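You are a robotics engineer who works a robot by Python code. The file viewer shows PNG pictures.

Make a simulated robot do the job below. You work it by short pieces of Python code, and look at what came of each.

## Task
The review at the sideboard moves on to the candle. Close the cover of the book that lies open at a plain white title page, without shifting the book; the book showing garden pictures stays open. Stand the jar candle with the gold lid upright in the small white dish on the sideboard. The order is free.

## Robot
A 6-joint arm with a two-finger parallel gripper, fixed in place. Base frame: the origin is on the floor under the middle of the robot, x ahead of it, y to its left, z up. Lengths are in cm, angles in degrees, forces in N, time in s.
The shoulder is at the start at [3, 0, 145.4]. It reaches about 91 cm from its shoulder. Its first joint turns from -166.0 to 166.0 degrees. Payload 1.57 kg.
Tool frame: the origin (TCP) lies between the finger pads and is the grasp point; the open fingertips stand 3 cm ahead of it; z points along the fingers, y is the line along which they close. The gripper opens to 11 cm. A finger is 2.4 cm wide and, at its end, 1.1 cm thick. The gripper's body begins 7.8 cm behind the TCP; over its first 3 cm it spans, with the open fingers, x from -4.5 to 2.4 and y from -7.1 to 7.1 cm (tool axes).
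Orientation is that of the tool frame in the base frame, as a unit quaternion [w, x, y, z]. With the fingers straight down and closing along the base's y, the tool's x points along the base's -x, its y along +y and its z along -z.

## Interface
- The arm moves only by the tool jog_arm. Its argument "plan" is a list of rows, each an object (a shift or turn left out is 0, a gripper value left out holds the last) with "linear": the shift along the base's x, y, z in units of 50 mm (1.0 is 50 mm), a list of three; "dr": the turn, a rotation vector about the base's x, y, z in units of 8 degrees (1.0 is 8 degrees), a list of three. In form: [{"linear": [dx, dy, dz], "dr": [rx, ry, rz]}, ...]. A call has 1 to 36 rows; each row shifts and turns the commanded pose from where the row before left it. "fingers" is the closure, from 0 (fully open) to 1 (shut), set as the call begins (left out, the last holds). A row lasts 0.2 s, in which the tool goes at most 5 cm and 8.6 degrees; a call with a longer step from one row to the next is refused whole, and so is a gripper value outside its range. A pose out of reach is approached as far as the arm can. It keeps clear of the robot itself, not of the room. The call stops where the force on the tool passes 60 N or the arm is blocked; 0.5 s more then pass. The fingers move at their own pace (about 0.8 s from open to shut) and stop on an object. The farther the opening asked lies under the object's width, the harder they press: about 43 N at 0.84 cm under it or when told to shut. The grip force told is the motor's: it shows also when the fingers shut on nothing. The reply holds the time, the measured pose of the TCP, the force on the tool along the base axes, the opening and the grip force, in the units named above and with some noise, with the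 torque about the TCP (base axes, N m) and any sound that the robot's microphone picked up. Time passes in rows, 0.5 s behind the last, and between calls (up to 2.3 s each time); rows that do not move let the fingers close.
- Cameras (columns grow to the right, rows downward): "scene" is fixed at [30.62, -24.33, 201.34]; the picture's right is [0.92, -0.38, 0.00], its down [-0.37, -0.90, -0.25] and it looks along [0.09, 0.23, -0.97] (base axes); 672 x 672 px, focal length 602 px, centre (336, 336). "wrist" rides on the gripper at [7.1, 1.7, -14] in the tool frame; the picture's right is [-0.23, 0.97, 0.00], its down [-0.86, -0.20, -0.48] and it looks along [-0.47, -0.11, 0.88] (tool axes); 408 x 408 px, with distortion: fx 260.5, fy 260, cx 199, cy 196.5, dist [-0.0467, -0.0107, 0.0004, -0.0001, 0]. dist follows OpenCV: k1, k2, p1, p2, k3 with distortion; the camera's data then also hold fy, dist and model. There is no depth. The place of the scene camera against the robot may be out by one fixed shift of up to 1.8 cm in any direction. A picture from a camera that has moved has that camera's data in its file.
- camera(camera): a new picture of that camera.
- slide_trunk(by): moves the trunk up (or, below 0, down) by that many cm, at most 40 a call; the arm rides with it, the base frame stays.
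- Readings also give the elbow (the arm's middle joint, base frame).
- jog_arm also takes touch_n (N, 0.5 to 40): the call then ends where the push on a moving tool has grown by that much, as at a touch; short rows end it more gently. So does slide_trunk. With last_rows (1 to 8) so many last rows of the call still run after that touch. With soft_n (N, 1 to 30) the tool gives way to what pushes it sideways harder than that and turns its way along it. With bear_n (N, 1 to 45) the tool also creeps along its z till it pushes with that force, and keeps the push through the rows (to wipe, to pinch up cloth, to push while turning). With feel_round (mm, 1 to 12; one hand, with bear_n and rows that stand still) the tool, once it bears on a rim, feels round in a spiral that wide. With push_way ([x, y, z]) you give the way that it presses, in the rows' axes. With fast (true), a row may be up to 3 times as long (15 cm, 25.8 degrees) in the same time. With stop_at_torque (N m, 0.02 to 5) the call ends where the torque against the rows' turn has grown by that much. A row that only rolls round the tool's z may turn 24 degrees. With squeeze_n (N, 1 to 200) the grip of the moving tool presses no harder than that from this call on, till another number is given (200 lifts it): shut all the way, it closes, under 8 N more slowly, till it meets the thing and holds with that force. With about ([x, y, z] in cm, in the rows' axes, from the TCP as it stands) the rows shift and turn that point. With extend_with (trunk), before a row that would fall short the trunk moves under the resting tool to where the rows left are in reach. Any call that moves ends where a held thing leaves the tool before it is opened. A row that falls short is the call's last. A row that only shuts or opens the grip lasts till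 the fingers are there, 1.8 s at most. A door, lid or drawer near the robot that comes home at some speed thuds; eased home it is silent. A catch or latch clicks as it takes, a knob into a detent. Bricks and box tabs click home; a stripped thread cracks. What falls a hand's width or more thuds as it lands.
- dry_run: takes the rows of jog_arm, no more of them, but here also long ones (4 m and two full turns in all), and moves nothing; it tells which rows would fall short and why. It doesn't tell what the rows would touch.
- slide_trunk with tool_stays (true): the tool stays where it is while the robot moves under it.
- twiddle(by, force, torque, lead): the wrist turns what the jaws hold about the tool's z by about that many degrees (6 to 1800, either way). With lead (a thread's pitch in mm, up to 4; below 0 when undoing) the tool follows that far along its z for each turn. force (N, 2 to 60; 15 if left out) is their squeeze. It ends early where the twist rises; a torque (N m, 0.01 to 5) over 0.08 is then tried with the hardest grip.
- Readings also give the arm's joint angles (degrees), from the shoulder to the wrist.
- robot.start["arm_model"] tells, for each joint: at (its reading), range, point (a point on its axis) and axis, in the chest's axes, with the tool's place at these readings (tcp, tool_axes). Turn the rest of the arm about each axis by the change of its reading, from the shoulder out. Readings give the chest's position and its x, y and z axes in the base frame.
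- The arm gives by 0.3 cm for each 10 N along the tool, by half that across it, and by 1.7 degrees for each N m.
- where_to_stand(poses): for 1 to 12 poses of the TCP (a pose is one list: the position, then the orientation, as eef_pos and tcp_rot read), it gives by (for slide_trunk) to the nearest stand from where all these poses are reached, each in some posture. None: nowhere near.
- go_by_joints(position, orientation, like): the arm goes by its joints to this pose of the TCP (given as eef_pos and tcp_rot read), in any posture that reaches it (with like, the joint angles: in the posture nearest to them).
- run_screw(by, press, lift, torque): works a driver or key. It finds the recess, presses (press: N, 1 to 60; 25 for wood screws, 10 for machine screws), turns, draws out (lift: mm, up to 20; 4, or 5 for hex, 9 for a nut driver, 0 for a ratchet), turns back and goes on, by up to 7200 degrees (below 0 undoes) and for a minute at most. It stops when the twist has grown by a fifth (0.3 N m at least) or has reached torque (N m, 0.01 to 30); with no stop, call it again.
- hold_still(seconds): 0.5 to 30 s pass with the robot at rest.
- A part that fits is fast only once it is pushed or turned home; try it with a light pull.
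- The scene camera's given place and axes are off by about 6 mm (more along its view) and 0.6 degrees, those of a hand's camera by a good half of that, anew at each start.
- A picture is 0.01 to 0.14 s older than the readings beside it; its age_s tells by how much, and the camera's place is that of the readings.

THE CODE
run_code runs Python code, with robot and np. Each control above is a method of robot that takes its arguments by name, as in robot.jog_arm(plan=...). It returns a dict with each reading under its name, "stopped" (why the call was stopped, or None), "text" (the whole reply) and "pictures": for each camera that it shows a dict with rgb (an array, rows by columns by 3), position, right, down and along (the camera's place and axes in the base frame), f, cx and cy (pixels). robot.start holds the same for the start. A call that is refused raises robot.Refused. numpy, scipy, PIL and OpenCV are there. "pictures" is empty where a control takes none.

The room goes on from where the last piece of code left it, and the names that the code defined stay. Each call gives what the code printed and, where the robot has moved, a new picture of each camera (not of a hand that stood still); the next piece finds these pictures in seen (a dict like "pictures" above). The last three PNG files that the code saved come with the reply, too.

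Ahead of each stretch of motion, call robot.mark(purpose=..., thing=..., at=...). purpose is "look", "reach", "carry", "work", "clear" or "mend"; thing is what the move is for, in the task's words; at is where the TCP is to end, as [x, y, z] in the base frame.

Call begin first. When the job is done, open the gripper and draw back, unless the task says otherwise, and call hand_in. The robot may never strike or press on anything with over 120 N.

Request:
begin()

```text
The code runs in /workdir/runs/start0.
time_s: 0.0
eef_pos: [29.13, 14.41, 136.51]
tcp_rot: [0.0, 0.0, 1.0, 0.0]
wrist_force: [0.4, -0.7, -0.1]
moment: [0.01, 0.0, -0.01]
width: 11.02
grip_force: 0.1
joint angles: [-28.7, 0.8, 0.0, 132.0, -14.6, 55.1, 14.1]
elbow: [6.44, 1.83, 179.63]
trunk travel left (down, up): [-44.7, 14.3]
chest position: [0.05, -0.01, 145.33]
chest axes: [[1.0, 0.0, 0.0], [0.0, 1.0, 0.0], [0.0, 0.0, 1.0]]
at 0 s; pictures: scene, wrist
```

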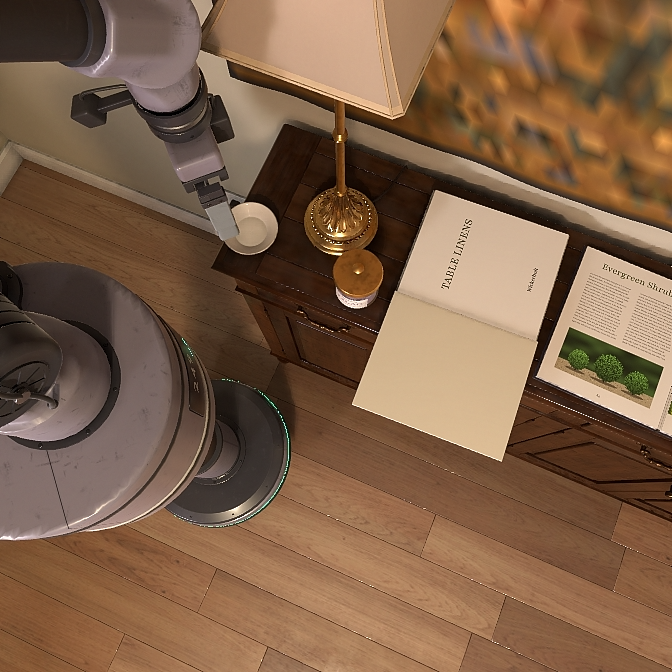

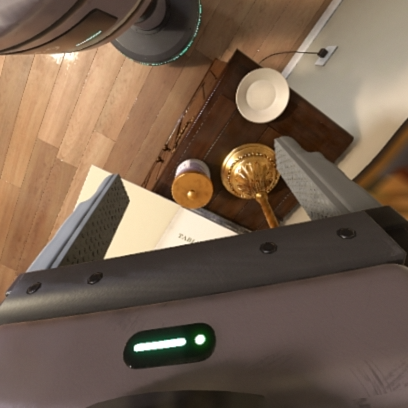

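```python
import numpy as np, cv2
from PIL import Image
s=robot.start
print(s.keys())
print(s['arm_model'])
for k,p in s['pictures'].items():
    print(k,{a:b for a,b in p.items() if a!='rgb'})
sc=s['pictures']['scene']; wr=s['pictures']['wrist']
Image.fromarray(sc['rgb']).crop((180,80,440,360)).resize((1040,1120),Image.LANCZOS).save('a.png')
Image.fromarray(sc['rgb']).crop((330,160,630,480)).resize((1050,1120),Image.LANCZOS).save('b.png')
Image.fromarray(wr['rgb']).crop((60,20,380,270)).resize((1280,1000),Image.LANCZOS).save('c.png')
```

```text
dict_keys(['stopped', 'text', 'time_s', 'eef_pos', 'tcp_rot', 'wrist_force', 'moment', 'width', 'grip_force', 'joint angles', 'elbow', 'trunk travel left (down, up)', 'chest position', 'chest axes', 'pictures', 'arm_model'])
{'at': [-28.69, 0.84, 0.0, 131.97, -14.61, 55.05, 14.08], 'range': [[-164.0, 164.0], [-84.0, 118.0], [0.0, 0.0], [2.0, 147.0], [-164.0, 164.0], [-164.0, 164.0], [-172.0, 172.0]], 'point': [[3.0, 0.0, -16.19], [3.0, 0.0, 0.0], [3.13, 0.07, 10.29], [6.65, 2.0, 34.26], [15.35, 6.76, 30.05], [29.21, 14.34, 15.41], [29.21, 14.34, 8.41]], 'axis': [[0.0, 0.0, -1.0], [-0.4801, 0.8772, 0.0], [0.0, 0.0, 0.0], [-0.4801, 0.8772, 0.0], [0.6435, 0.3521, -0.6796], [-0.2106, 0.8399, -0.5002], [0.0, 0.0, -1.0]], 'slides': [False, False, False, False, False, False, False], 'tcp': [29.21, 14.34, -8.89], 'tool_axes': [[-1.0, 0.0, 0.0], [0.0, 1.0, 0.0], [0.0, 0.0, -1.0]]}
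scene {'position': array([ 30.62, -24.33, 201.34]), 'right': array([ 0.9244, -0.3813,  0.    ]), 'down': array([-0.3694, -0.8955, -0.2484]), 'along': array([ 0.0947,  0.2296, -0.9687]), 'f': 601.5, 'cx': 336.0, 'cy': 336.0, 'age_s': 0.088}
wrist {'position': array([ 22.19,  16.08, 150.46]), 'right': array([ 0.2271,  0.9738, -0.0011]), 'down': array([ 0.855 , -0.1989,  0.479 ]), 'along': array([ 0.4662, -0.1097, -0.8778]), 'f': 260.5, 'cx': 199.0, 'cy': 196.5, 'fy': 260.0, 'dist': array([-0.0467, -0.0107,  0.0004, -0.0001,  0.    ]), 'model': 'radial', 'age_s': 0.034}
at 0 s; pictures: a.png, b.png, c.png
```

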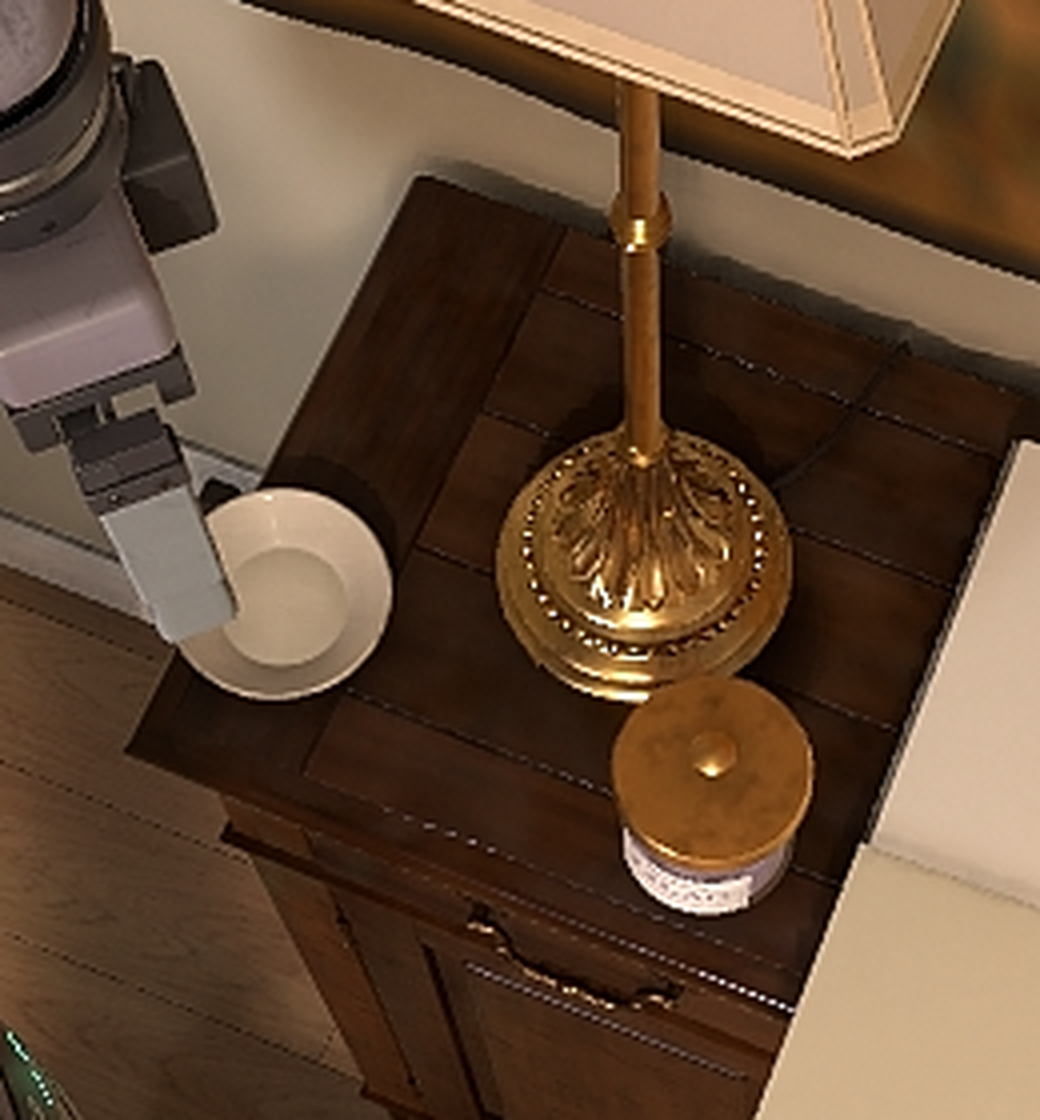

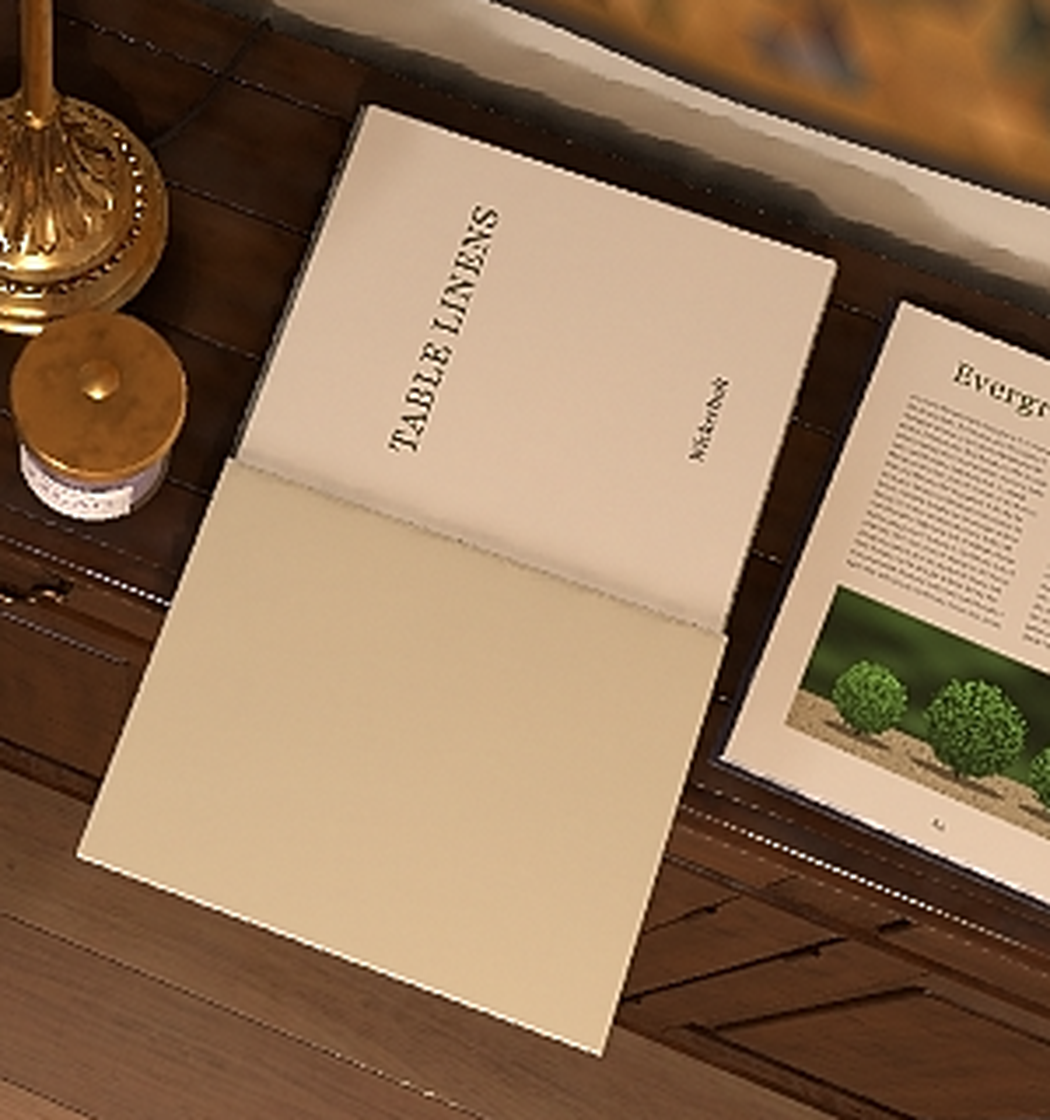

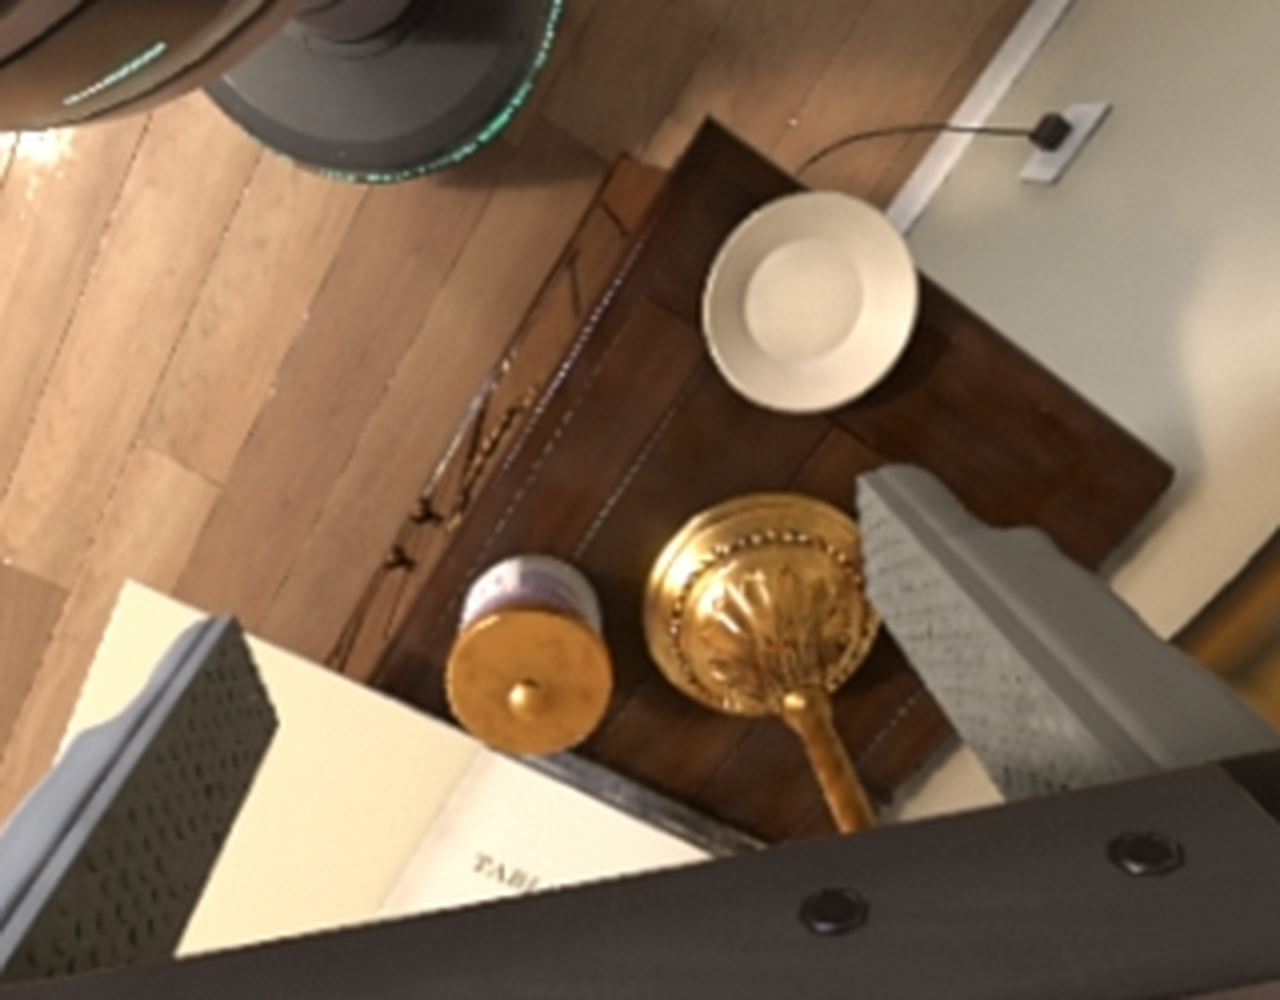

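```python
def ray(p,u,v):
    if 'dist' in p:
        K=np.array([[p['f'],0,p['cx']],[0,p['fy'],p['cy']],[0,0,1]])
        x,y=cv2.undistortPoints(np.array([[[u,v]]],float),K,np.array(p['dist']))[0,0]
    else:
        x=(u-p['cx'])/p['f']; y=(v-p['cy'])/p['f']
    d=np.array(p['along'])+x*np.array(p['right'])+y*np.array(p['down'])
    return np.array(p['position'],float), d/np.linalg.norm(d)
def proj(p,P):
    P=np.atleast_2d(P)-p['position']
    c=np.stack([P@p['right'],P@p['down'],P@p['along']],1)
    x=c[:,0]/c[:,2];y=c[:,1]/c[:,2]
    if 'dist' in p:
        k1,k2,p1,p2,k3=p['dist'];r2=x*x+y*y;g=1+k1*r2+k2*r2*r2
        x,y=x*g+2*p1*x*y+p2*(r2+2*x*x),y*g+p1*(r2+2*y*y)+2*p2*x*y
    return np.stack([p['cx']+p['f']*x,p['cy']+p.get('fy',p['f'])*y],1)
def tri(*rs):
    A=np.zeros((3,3));b=np.zeros(3)
    for o,d in rs:
        M=np.eye(3)-np.outer(d,d);A+=M;b+=M@o
    P=np.linalg.solve(A,b)
    return P,[round(float(np.linalg.norm(np.cross(P-o,d))),2) for o,d in rs]
def onz(p,u,v,z):
    o,d=ray(p,u,v);return o+d*(z-o[2])/d[2]
A=lambda u,v:(180+u/4,80+v/4)
B=lambda u,v:(330+u/3.5,160+v/3.5)
C=lambda u,v:(60+u/4,20+v/4)
np.set_printoptions(precision=2,suppress=True)
F={'FL':(A(127,750),C(709,115)),'BL':(A(420,175),C(1175,472)),'dish rim':(A(283,594),C(811,302)),'dish floor':(A(285,606),C(804,299)),'knob':(A(714,752),C(527,700)),'lid':(A(713,768),C(530,683)),'cover':(B(77,855),C(128,578)),'hinge':(B(228,458),C(485,742)),'T':(B(390,446),C(481,856)),'stem':(A(640,460),C(793,702))}
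for k,(a,c) in F.items(): print(k,*tri(ray(sc,*a),ray(wr,*c)))
```

```text
FL [23.32 24.22 89.65] [0.88, 0.88]
BL [49.94 52.16 83.86] [0.52, 0.52]
dish rim [33.4  28.2  90.91] [0.87, 0.87]
dish floor [33.31 28.   90.  ] [0.86, 0.86]
knob [ 48.21   8.86 101.39] [0.7, 0.7]
lid [48.29  8.93 99.23] [0.66, 0.66]
cover [ 38.2  -12.1   96.15] [0.61, 0.61]
hinge [54.09  4.47 94.38] [0.64, 0.64]
T [62.52  1.85 94.3 ] [0.52, 0.52]
stem [ 50.58  22.58 102.68] [0.51, 0.51]
at 0 s; pictures: none, as the robot has not moved
```

```python
from scipy.spatial.transform import Rotation as R
def Rq(q): return R.from_quat([q[1],q[2],q[3],q[0]]).as_matrix()
def qR(M):
    x,y,z,w=R.from_matrix(M).as_quat(); return [float(w),float(x),float(y),float(z)]
def shot(cam,n=4):
    ps=[robot.camera(camera=cam) for _ in range(n)]
    p=dict(ps[-1]['pictures'][cam])
    p['rgb']=np.mean([q['pictures'][cam]['rgb'] for q in ps],0).round().astype(np.uint8)
    for k in ['position','right','down','along']: p[k]=np.mean([q['pictures'][cam][k] for q in ps],0)
    return p,ps[-1]
sc0,r=shot('scene'); wr0,r=shot('wrist')
print(r['text'])
def view(p,box,k,name,pts=None,lines=None,gamma=1.0):
    im=(255*(p['rgb']/255.)**gamma).astype(np.uint8)
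    im=np.array(Image.fromarray(im).crop(box).resize((int((box[2]-box[0])*k),int((box[3]-box[1])*k)),Image.BICUBIC))
    T=lambda P:((proj(p,P)-box[:2])*k)
    if pts is not None:
        for u,v in T(np.array(pts)): cv2.circle(im,(int(u),int(v)),3,(0,255,0),-1)
    for L in (lines or []):
        cv2.polylines(im,[T(np.array(L)).round().astype(np.int32)],False,(0,255,255),1,cv2.LINE_AA)
    Image.fromarray(im).save(name)
P=np.array(s['eef_pos']);M=Rq(s['tcp_rot'])
tips=[P+M@np.array([x,sg*y,3]) for sg in(-1,1) for x in(-1.2,1.2) for y in(5.5,6.6)]
view(sc0,(170,160,290,280),9,'a.png',tips)
view(wr0,(0,100,408,320),3,'b.png',tips)
view(sc0,(310,230,400,320),11,'c.png',gamma=.7)
```

```text
taken
at 0 s; pictures: a.png, b.png, c.png
```

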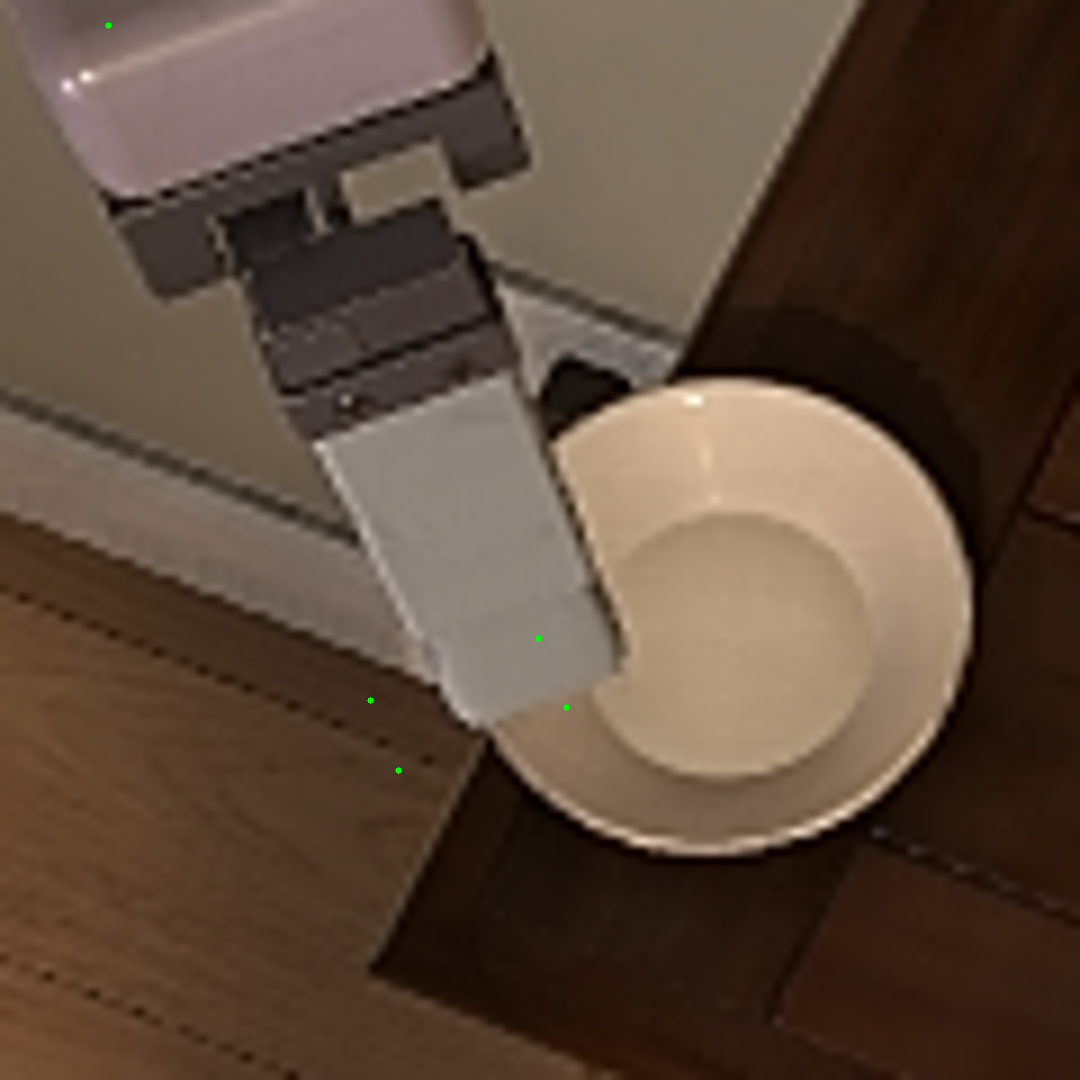

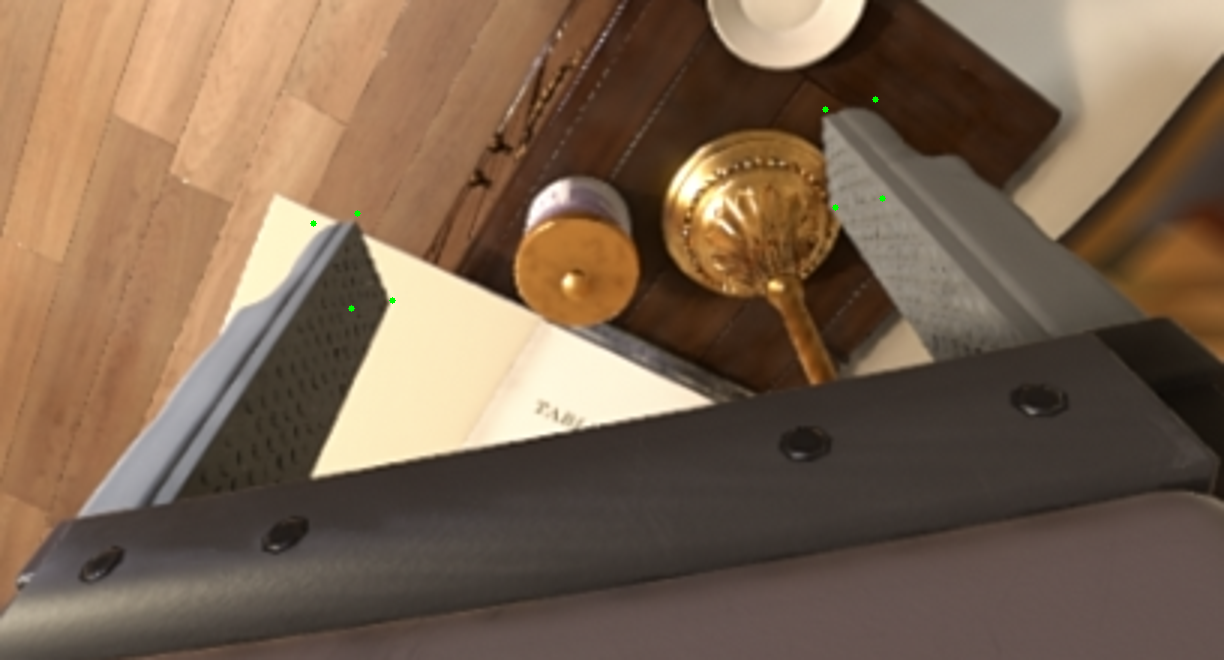

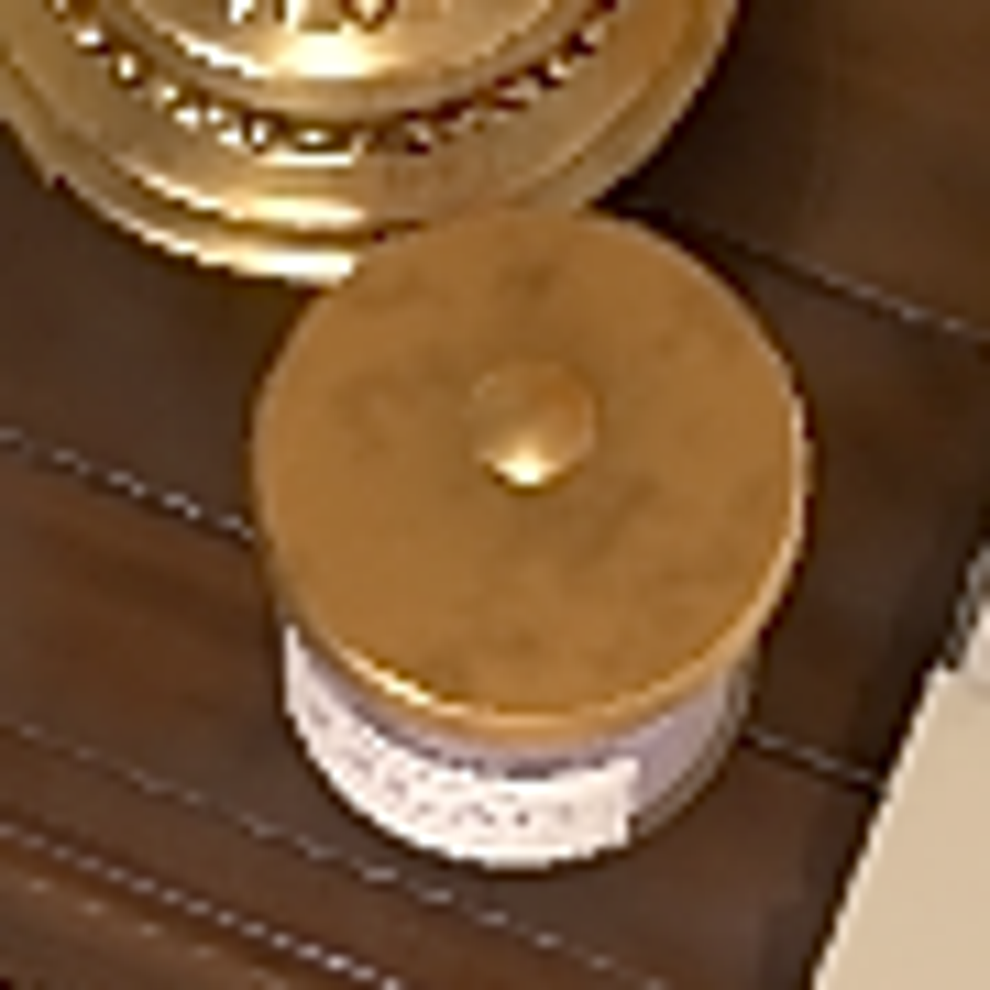

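```python
view(sc0,(195,110,445,350),5,'a.png',gamma=.55)
view(wr0,(130,35,370,255),5,'b.png',gamma=.6)
view(sc0,(170,0,480,150),4,'c.png',gamma=.8)
```

```text
at 0 s; pictures: a.png, b.png, c.png
```

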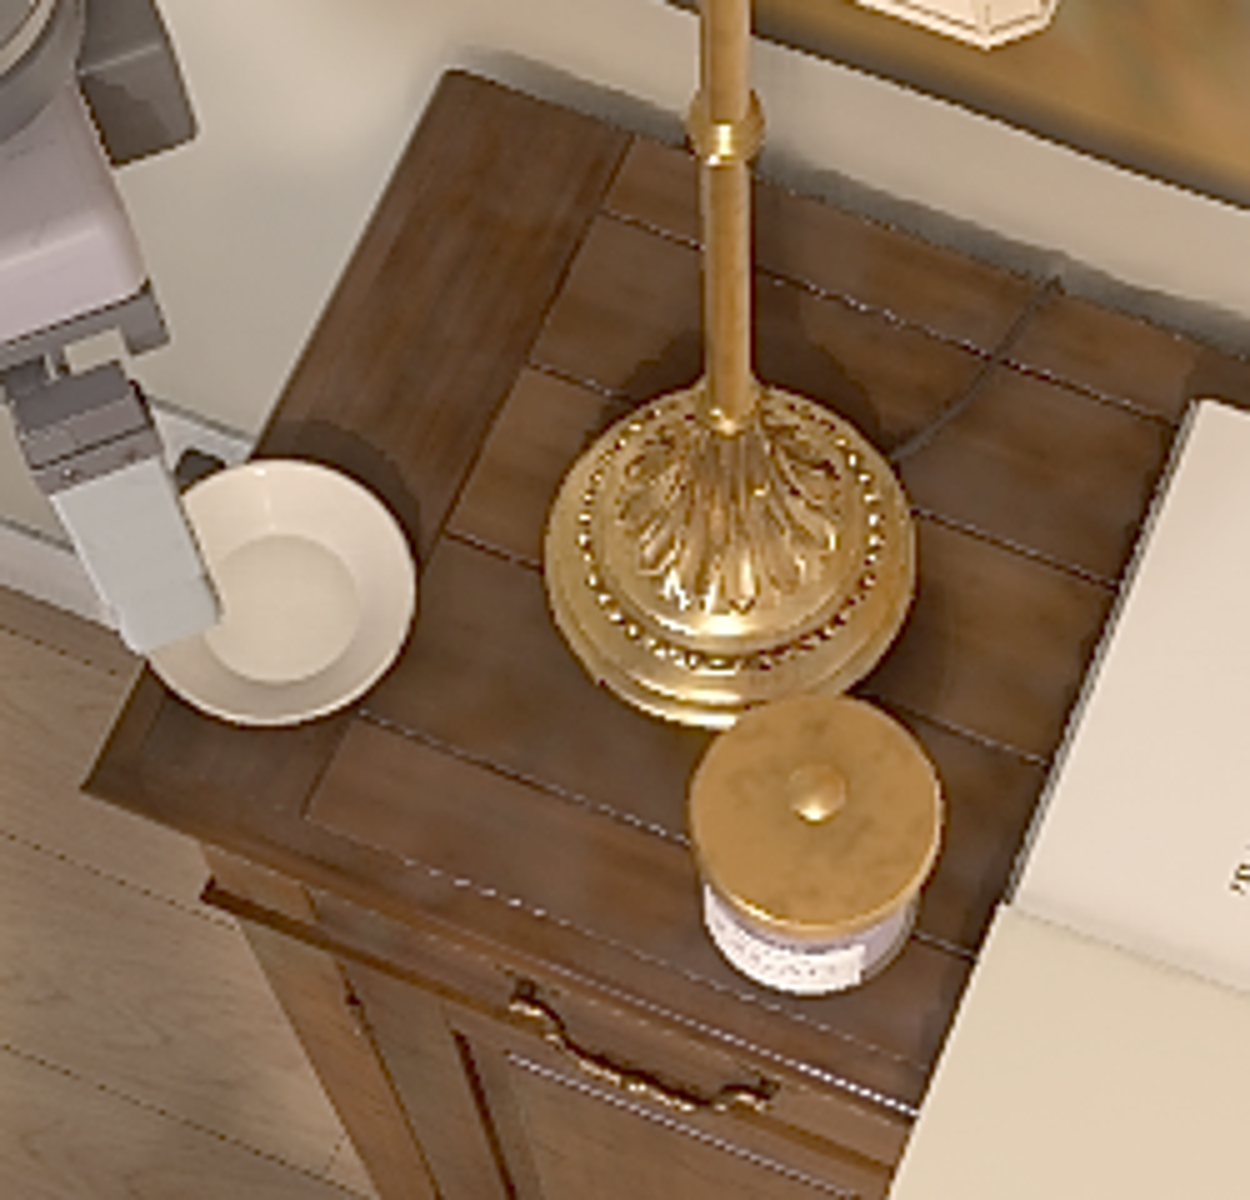

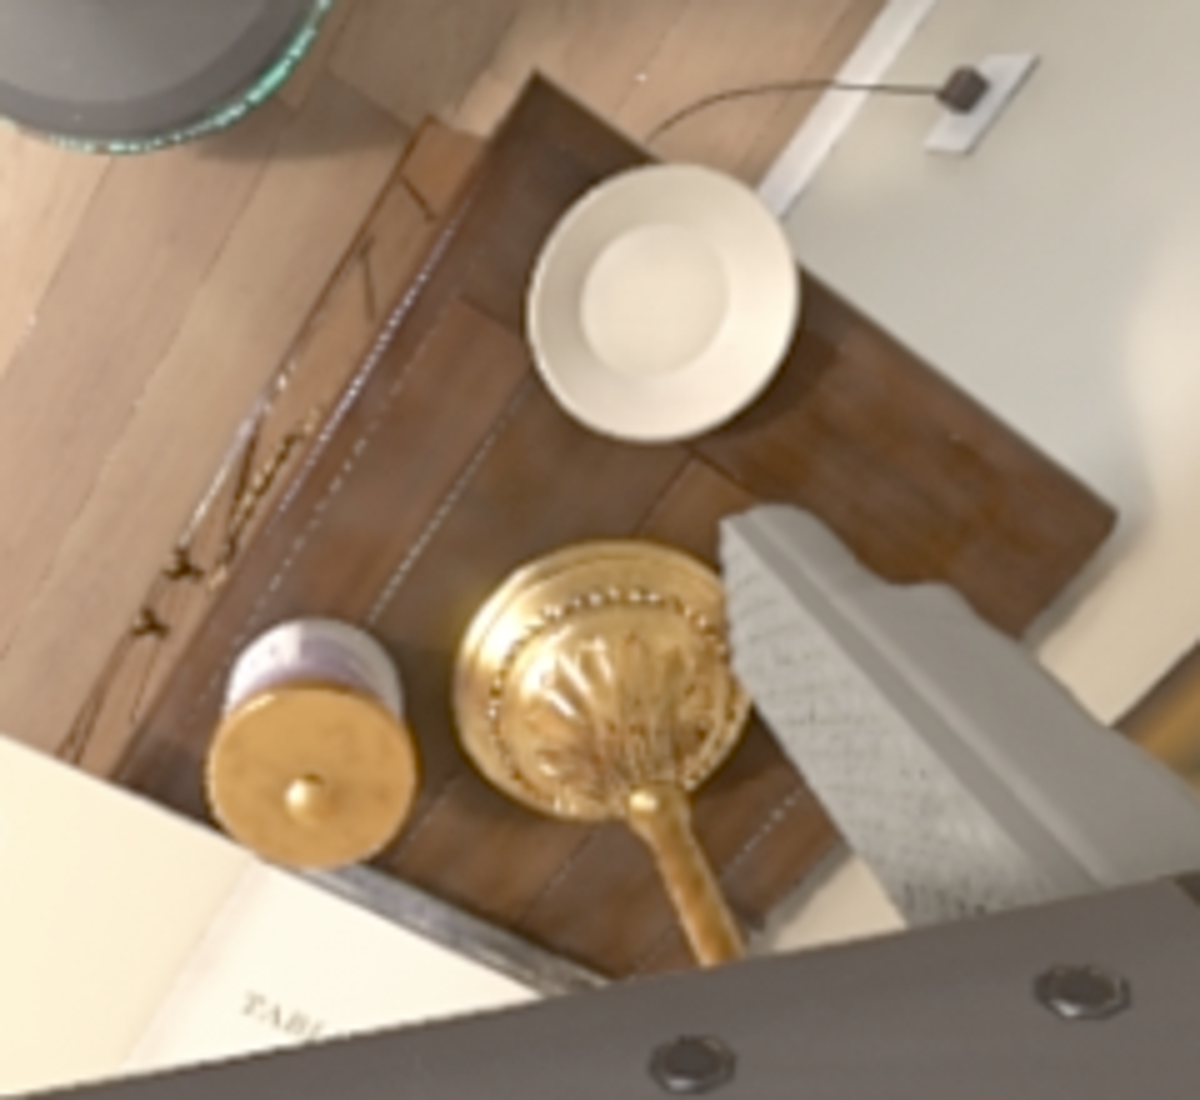

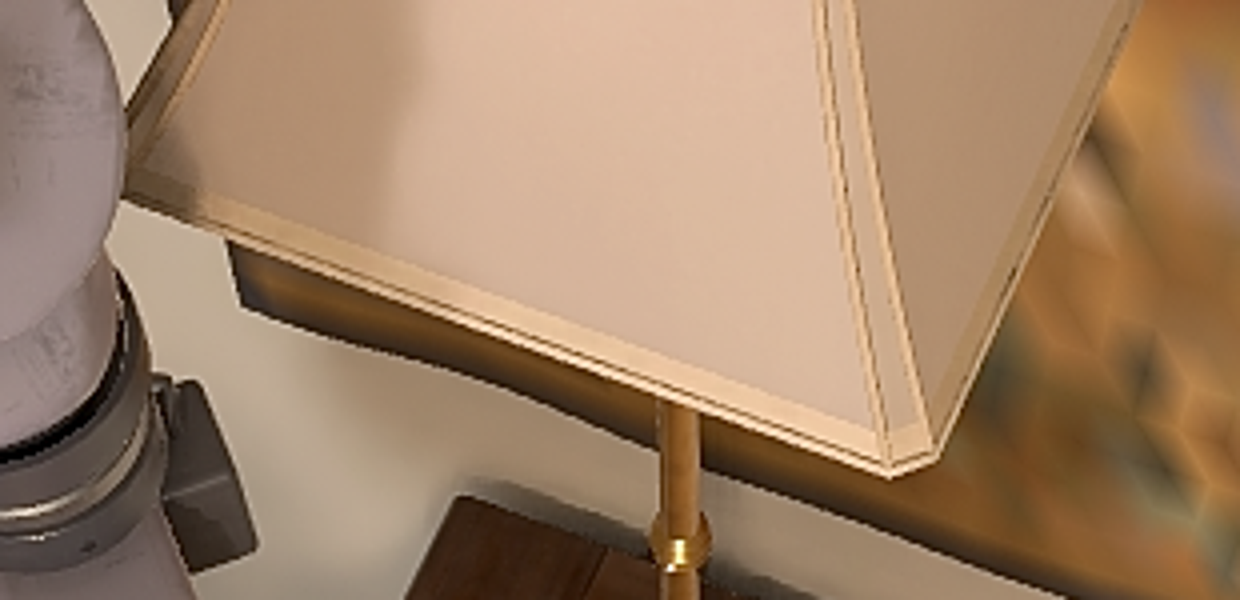

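```python
from scipy.optimize import least_squares
A5=lambda u,v:(195+u/5,110+v/5); W5=lambda u,v:(130+u/5,35+v/5)
obs={'FL':(A5(82,789),W5(535,69)),'J1':(A5(305,816),W5(460,298)),'J3':(A5(446,533),W5(693,452)),'BL':(A5(447,69),W5(1119,514)),
'dishfloor':(A5(285,609),W5(656,299)),'knob':(A5(818,793),W5(308,799)),'lid':(A5(817,809),W5(312,779)),'cover':(B(77,855),C(128,578)),'T':(B(390,446),C(481,856)),'cord':(A5(1060,280),W5(762,930))}
def adj(p,d):
    q=dict(p);Q=R.from_rotvec(np.radians(d[3:6])).as_matrix()
    q['position']=p['position']+d[:3]
    for k in['right','down','along']:q[k]=Q@p[k]
    return q
names=list(obs)
X0=np.array([tri(ray(sc0,*obs[k][0]),ray(wr0,*obs[k][1]))[0] for k in names])
tipS=P+M@np.array([0,-6.05,3])
def res(x):
    a=adj(sc0,x[:6]);w=adj(wr0,x[6:12]);X=x[12:].reshape(-1,3);o=[]
    for k,Y in zip(names,X):
        sg=1.5 if k in('cord','BL') else .6
        o+=list((proj(a,Y)[0]-obs[k][0])/sg)+list((proj(w,Y)[0]-obs[k][1])/sg)
    o+=list(x[:3]/1.0)+list(x[3:6]/.4)+list(x[6:9]/.15)+list(x[9:12]/.22)
    o+=list((proj(a,tipS)[0]-(170+550/9,160+698/9))/np.array([1.2,2.5]))
    z=dict(zip(names,X[:,2]))
    o+=[(z['J1']-z['J3'])/.05,(z['FL']-z['J1']+.7)/.6,(z['BL']-z['J1']+.7)/.6]
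    return np.array(o)
f=least_squares(res,np.r_[np.zeros(12),X0.ravel()])
print(f.x[:12],f.cost);print(f.fun)
for k,Y in zip(names,f.x[12:].reshape(-1,3)):print(k,Y)
dS=f.x[:6];S0=adj(sc0,dS);W0=adj(wr0,f.x[6:12])
```

```text
[-0.64  0.42 -0.3  -0.18  0.28  0.37  0.05  0.06  0.04  0.11 -0.09 -0.07] 4.6536187274791585
[-0.28 -0.1  -0.13  0.24  1.02 -0.27 -0.14 -1.12 -0.38  0.04 -0.02  0.44
 -0.09 -0.06 -0.08  0.08 -0.31  0.4   0.36  0.42 -0.25  0.42  0.42  0.42
 -0.22  0.36  0.37  0.37  0.19 -0.16 -0.17 -0.25  0.16 -0.31 -0.37 -0.33
  0.   -0.01 -0.01 -0.01 -0.64  0.42 -0.3  -0.45  0.7   0.93  0.32  0.38
  0.25  0.48 -0.42 -0.3   0.04 -1.06  0.04 -0.36 -0.05]
FL [22.63 24.1  89.99]
J1 [30.49 19.35 90.91]
J3 [39.64 28.45 90.9 ]
BL [47.24 48.44 90.18]
dishfloor [32.57 27.61 91.22]
knob [ 47.1    8.83 102.58]
lid [ 47.17   8.93 100.65]
cover [ 37.52 -11.86  96.66]
T [61.07  2.02 95.75]
cord [66.74 29.43 90.99]
at 0 s; pictures: none, as the robot has not moved
```

```python
for z in (95.0,95.75,96.5):
    pts={k:onz(S0,*B(*v),z) for k,v in dict(H1=(228,458),H2=(728,636),C1=(77,855),C2=(602,1055),P1=(371,104),P2=(836,262)).items()}
    print(z,pts)
    L=lambda a,b:(round(np.linalg.norm(pts[a]-pts[b]),2),round(np.degrees(np.arctan2(*(pts[b]-pts[a])[1::-1])),1))
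    print(L('H1','H2'),L('C1','C2'),L('P1','P2'),L('C1','H1'),L('C2','H2'),L('H1','P1'),L('H2','P2'))
stem=tri(ray(S0,*A5(730,412)),ray(W0,*W5(655,808)));print('stem',stem)
for z in(125,130,135,140,145):
    q=[onz(S0,170+u/4,v/4,z)[:2] for u,v in[(122,198),(893,478),(938,460),(1143,0)]]
    def dist(a,b):
        d=(b-a)/np.linalg.norm(b-a);v=stem[0][:2]-a;return round(d[0]*v[1]-d[1]*v[0],1),round(d@v,1),round(np.linalg.norm(b-a),1)
    print(z,q,dist(q[0],q[1]),dist(q[2],q[3]))
def circ(c,r,n=60):
    t=np.linspace(0,2*np.pi,n);return np.array(c)+np.stack([r*np.cos(t),r*np.sin(t),0*t],1)
def fitc(sets,x0):
    def rs(x):
        return np.array([np.linalg.norm(onz(p,u,v,x[2])[:2]-x[:2])-x[3] for p,uv in sets for u,v in uv])
    f=least_squares(rs,x0);return f.x,np.abs(f.fun).max()
D9=lambda u,v:(170+u/9,160+v/9);J11=lambda u,v:(310+u/11,230+v/11)
print('rim',fitc([(S0,[D9(*a) for a in[(730,377),(973,600),(715,856),(900,443),(893,783),(530,782),(590,420)]]),(W0,[W5(*a) for a in[(680,163),(800,290),(650,441),(527,315),(575,205),(755,395),(765,200),(562,403)]])],[32.6,27.6,93,5.5]))
print('floor',fitc([(S0,[D9(*a) for a in[(735,511),(873,640),(728,779),(632,735),(832,735),(835,550)]]),(W0,[W5(*a) for a in[(665,223),(730,293),(647,376),(581,307)]])],[32.6,27.6,92,3]))
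print('lid',fitc([(S0,[J11(*a) for a in[(535,206),(251,460),(806,470),(525,720),(335,280),(730,285)]]),(W0,[W5(*a) for a in[(315,690),(417,775),(312,869),(208,782)]])],[47,9,100,4.5]))
for p,uv in[(S0,J11(510,873)),(S0,J11(690,800)),(S0,J11(335,795)),(W0,W5(318,618)),(W0,W5(380,645)),(W0,W5(252,645))]:
    print([round(np.linalg.norm(onz(p,*uv,z)[:2]-[47.15,8.9]),2) for z in(90.9,91.5,92,93)])
```

```text
95.0 {'H1': array([53.05,  4.79, 95.  ]), 'H2': array([ 73.16, -13.83,  95.  ]), 'C1': array([ 37.61, -11.67,  95.  ]), 'C2': array([ 57.83, -30.54,  95.  ]), 'P1': array([68.55, 20.7 , 95.  ]), 'P2': array([87.97,  2.65, 95.  ])}
(np.float64(27.41), np.float64(-42.8)) (np.float64(27.65), np.float64(-43.0)) (np.float64(26.52), np.float64(-42.9)) (np.float64(22.57), np.float64(46.9)) (np.float64(22.68), np.float64(47.5)) (np.float64(22.21), np.float64(45.7)) (np.float64(22.15), np.float64(48.0))
95.75 {'H1': array([52.88,  4.59, 95.75]), 'H2': array([ 72.86, -13.9 ,  95.75]), 'C1': array([ 37.56, -11.76,  95.75]), 'C2': array([ 57.63, -30.49,  95.75]), 'P1': array([68.27, 20.38, 95.75]), 'P2': array([87.56,  2.46, 95.75])}
(np.float64(27.22), np.float64(-42.8)) (np.float64(27.45), np.float64(-43.0)) (np.float64(26.33), np.float64(-42.9)) (np.float64(22.41), np.float64(46.9)) (np.float64(22.52), np.float64(47.5)) (np.float64(22.05), np.float64(45.7)) (np.float64(22.0), np.float64(48.0))
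96.5 {'H1': array([52.72,  4.39, 96.5 ]), 'H2': array([ 72.55, -13.97,  96.5 ]), 'C1': array([ 37.5 , -11.85,  96.5 ]), 'C2': array([ 57.43, -30.44,  96.5 ]), 'P1': array([68.  , 20.07, 96.5 ]), 'P2': array([87.15,  2.27, 96.5 ])}
(np.float64(27.02), np.float64(-42.8)) (np.float64(27.26), np.float64(-43.0)) (np.float64(26.15), np.float64(-42.9)) (np.float64(22.25), np.float64(46.9)) (np.float64(22.36), np.float64(47.5)) (np.float64(21.89), np.float64(45.7)) (np.float64(21.84), np.float64(48.0))
stem (array([ 49.42,  22.52, 104.71]), [0.1, 0.1])
125 [array([34.75, 42.03]), array([56.53, 20.46]), array([58.31, 20.52]), array([73.44, 35.73])] (np.float64(-3.5), np.float64(24.2), np.float64(30.7)) (np.float64(7.7), np.float64(-4.9), np.float64(21.5))
130 [array([34.44, 37.7 ]), array([54.78, 17.54]), array([56.45, 17.6 ]), array([70.58, 31.81])] (np.float64(-0.2), np.float64(21.3), np.float64(28.6)) (np.float64(8.5), np.float64(-1.5), np.float64(20.0))
135 [array([34.12, 33.36]), array([53.04, 14.62]), array([54.59, 14.68]), array([67.73, 27.89])] (np.float64(3.1), np.float64(18.5), np.float64(26.6)) (np.float64(9.2), np.float64(1.9), np.float64(18.6))
140 [array([33.81, 29.02]), array([51.29, 11.7 ]), array([52.73, 11.75]), array([64.87, 23.97])] (np.float64(6.4), np.float64(15.7), np.float64(24.6)) (np.float64(9.9), np.float64(5.3), np.float64(17.2))
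145 [array([33.5 , 24.69]), array([49.55,  8.79]), array([50.86,  8.83]), array([62.01, 20.04])] (np.float64(9.7), np.float64(12.8), np.float64(22.6)) (np.float64(10.7), np.float64(8.7), np.float64(15.8))
rim (array([32.44, 27.31, 93.8 ,  5.53]), np.float64(0.15336216360927146))
floor (array([32.49, 27.41, 91.98,  3.11]), np.float64(0.13505314424548098))
lid (array([ 47.13,   8.9 , 100.91,   4.41]), np.float64(0.10891057160968298))
[np.float64(3.93), np.float64(4.11), np.float64(4.26), np.float64(4.56)]
[np.float64(4.03), np.float64(4.13), np.float64(4.21), np.float64(4.4)]
[np.float64(4.0), np.float64(4.12), np.float64(4.23), np.float64(4.45)]
[np.float64(3.77), np.float64(3.99), np.float64(4.18), np.float64(4.55)]
[np.float64(3.93), np.float64(4.06), np.float64(4.18), np.float64(4.43)]
[np.float64(3.92), np.float64(4.03), np.float64(4.14), np.float64(4.36)]
at 0 s; pictures: none, as the robot has not moved
```

```python
am=s['arm_model'];q0=np.array(am['at']);AP=np.array(am['point']);AX=np.array(am['axis']);RNG=np.array(am['range'])
def fk(q,cz):
    T=np.eye(4);pts=[];axs=[]
    for i in range(7):
        pts.append(T[:3,:3]@AP[i]+T[:3,3]);axs.append(T[:3,:3]@AX[i])
        if i==2: continue
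        Q=R.from_rotvec(AX[i]/np.linalg.norm(AX[i])*np.radians(q[i]-q0[i])).as_matrix()
        J=np.eye(4);J[:3,:3]=Q;J[:3,3]=AP[i]-Q@AP[i];T=T@J
    o=np.array([0,0,cz])
    return T[:3,:3]@am['tcp']+T[:3,3]+o,T[:3,:3]@np.array(am['tool_axes']).T,np.array(pts)+o,np.array(axs)
idx=[0,1,3,4,5,6]
def ik(P,M,cz,qs):
    def rs(x):
        q=np.zeros(7);q[idx]=x;p,m,_,_=fk(q,cz)
        return np.r_[p-P,20*R.from_matrix(m@M.T).as_rotvec()]
    f=least_squares(rs,np.array(qs)[idx]);q=np.zeros(7);q[idx]=f.x;return q,f.cost
p,m,pts,axs=fk(q0,145.33)
w=pts[5]
view(S0,(0,0,300,300),4,'a.png',list(pts[4:]),[circ(w,5),circ(w-[0,0,7],4),circ(w-[0,0,10],4),[w-6*axs[5],w+6*axs[5]]],gamma=.7)
view(S0,(0,220,330,560),3,'b.png',list(pts[:2]),[circ([0,0,z],18) for z in(129,120)]+[circ([0,0,0],25)],gamma=.7)
def ori(az,phi,roll=0):
    a,f=np.radians([az,phi])
    z=np.array([np.cos(f)*np.cos(a),np.cos(f)*np.sin(a),-np.sin(f)]);y=np.array([-np.sin(a),np.cos(a),0]);x=np.cross(y,z)
    return np.stack([x,y,z],1)@R.from_rotvec([0,0,np.radians(roll)]).as_matrix()
for cz in(105.4,110.4,115.4):
  for nm,Pp,az in[('pick',[47.15,8.9,96.6],-15),('up',[47.15,8.9,104],-15),('mid',[38,16,104],-15),('place',[32.45,27.35,98.3],-15),('pre',[32.45,27.35,104],-15)]:
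    q,c=ik(np.array(Pp),ori(az,42),cz,q0);pp=fk(q,cz)[2]
    print(cz,nm,q,round(c,3),pp[3],pp[5])
```

```text
105.4 pick [ -26.95   11.88    0.    137.42 -114.27   35.89  129.25] 0.0 [ 12.49   4.83 138.23] [ 29.71  13.57 112.86]
105.4 up [-26.95   1.59   0.   132.33 -87.83  35.27  99.05] 0.0 [  7.11   2.09 139.6 ] [ 29.71  13.57 120.26]
105.4 mid [-49.67  -2.81   0.   137.31 -83.42  53.53 102.01] 0.0 [  4.27   1.5  139.86] [ 20.56  20.67 120.26]
105.4 place [-69.45  14.68   0.   128.35 -82.38  64.08 115.45] 0.0 [  7.29  11.46 137.67] [ 15.01  32.02 114.56]
105.4 pre [-69.45   7.88   0.   124.46 -78.28  70.22 102.23] 0.0 [  5.92   7.8  138.89] [ 15.01  32.02 120.26]
110.4 pick [-26.94  20.53   0.   138.99  70.72 -40.52 -13.67] 0.0 [ 16.78   7.01 141.26] [ 29.71  13.57 112.86]
110.4 up [ -26.95    8.18    0.    136.11 -105.61   34.78  119.85] 0.0 [ 10.58   3.86 143.85] [ 29.71  13.57 120.26]
110.4 mid [-49.67   4.31   0.   141.32 -93.41  50.02 118.41] 0.0 [  7.03   4.75 144.34] [ 20.56  20.67 120.26]
110.4 place [-69.45  21.9    0.   130.29 -87.53  59.96 127.4 ] 0.0 [  8.68  15.17 140.87] [ 15.01  32.02 114.56]
110.4 pre [-69.45  13.75   0.   127.97 -81.77  64.76 113.8 ] 0.0 [  7.11  10.97 142.86] [ 15.01  32.02 120.26]
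115.4 pick [-26.94  30.07   0.   138.98  62.33 -46.97   0.96] 0.0 [ 21.15   9.23 143.26] [ 29.71  13.57 112.86]
115.4 up [ -26.95   16.23    0.    138.44 -123.02   37.96  138.32] 0.0 [ 14.68   5.94 147.33] [ 29.71  13.57 120.26]
115.4 mid [ -49.67   13.16    0.    143.82 -105.54   49.18  135.41] 0.0 [ 10.36   8.67 147.98] [ 20.56  20.67 120.26]
115.4 place [-69.45  30.04   0.   130.78 -93.67  57.26 139.08] 0.0 [ 10.14  19.05 143.28] [ 15.01  32.02 114.56]
115.4 pre [-69.45  20.83   0.   130.11 -86.73  60.45 125.73] 0.0 [  8.48  14.63 146.17] [ 15.01  32.02 120.26]
at 0 s; pictures: a.png, b.png
```

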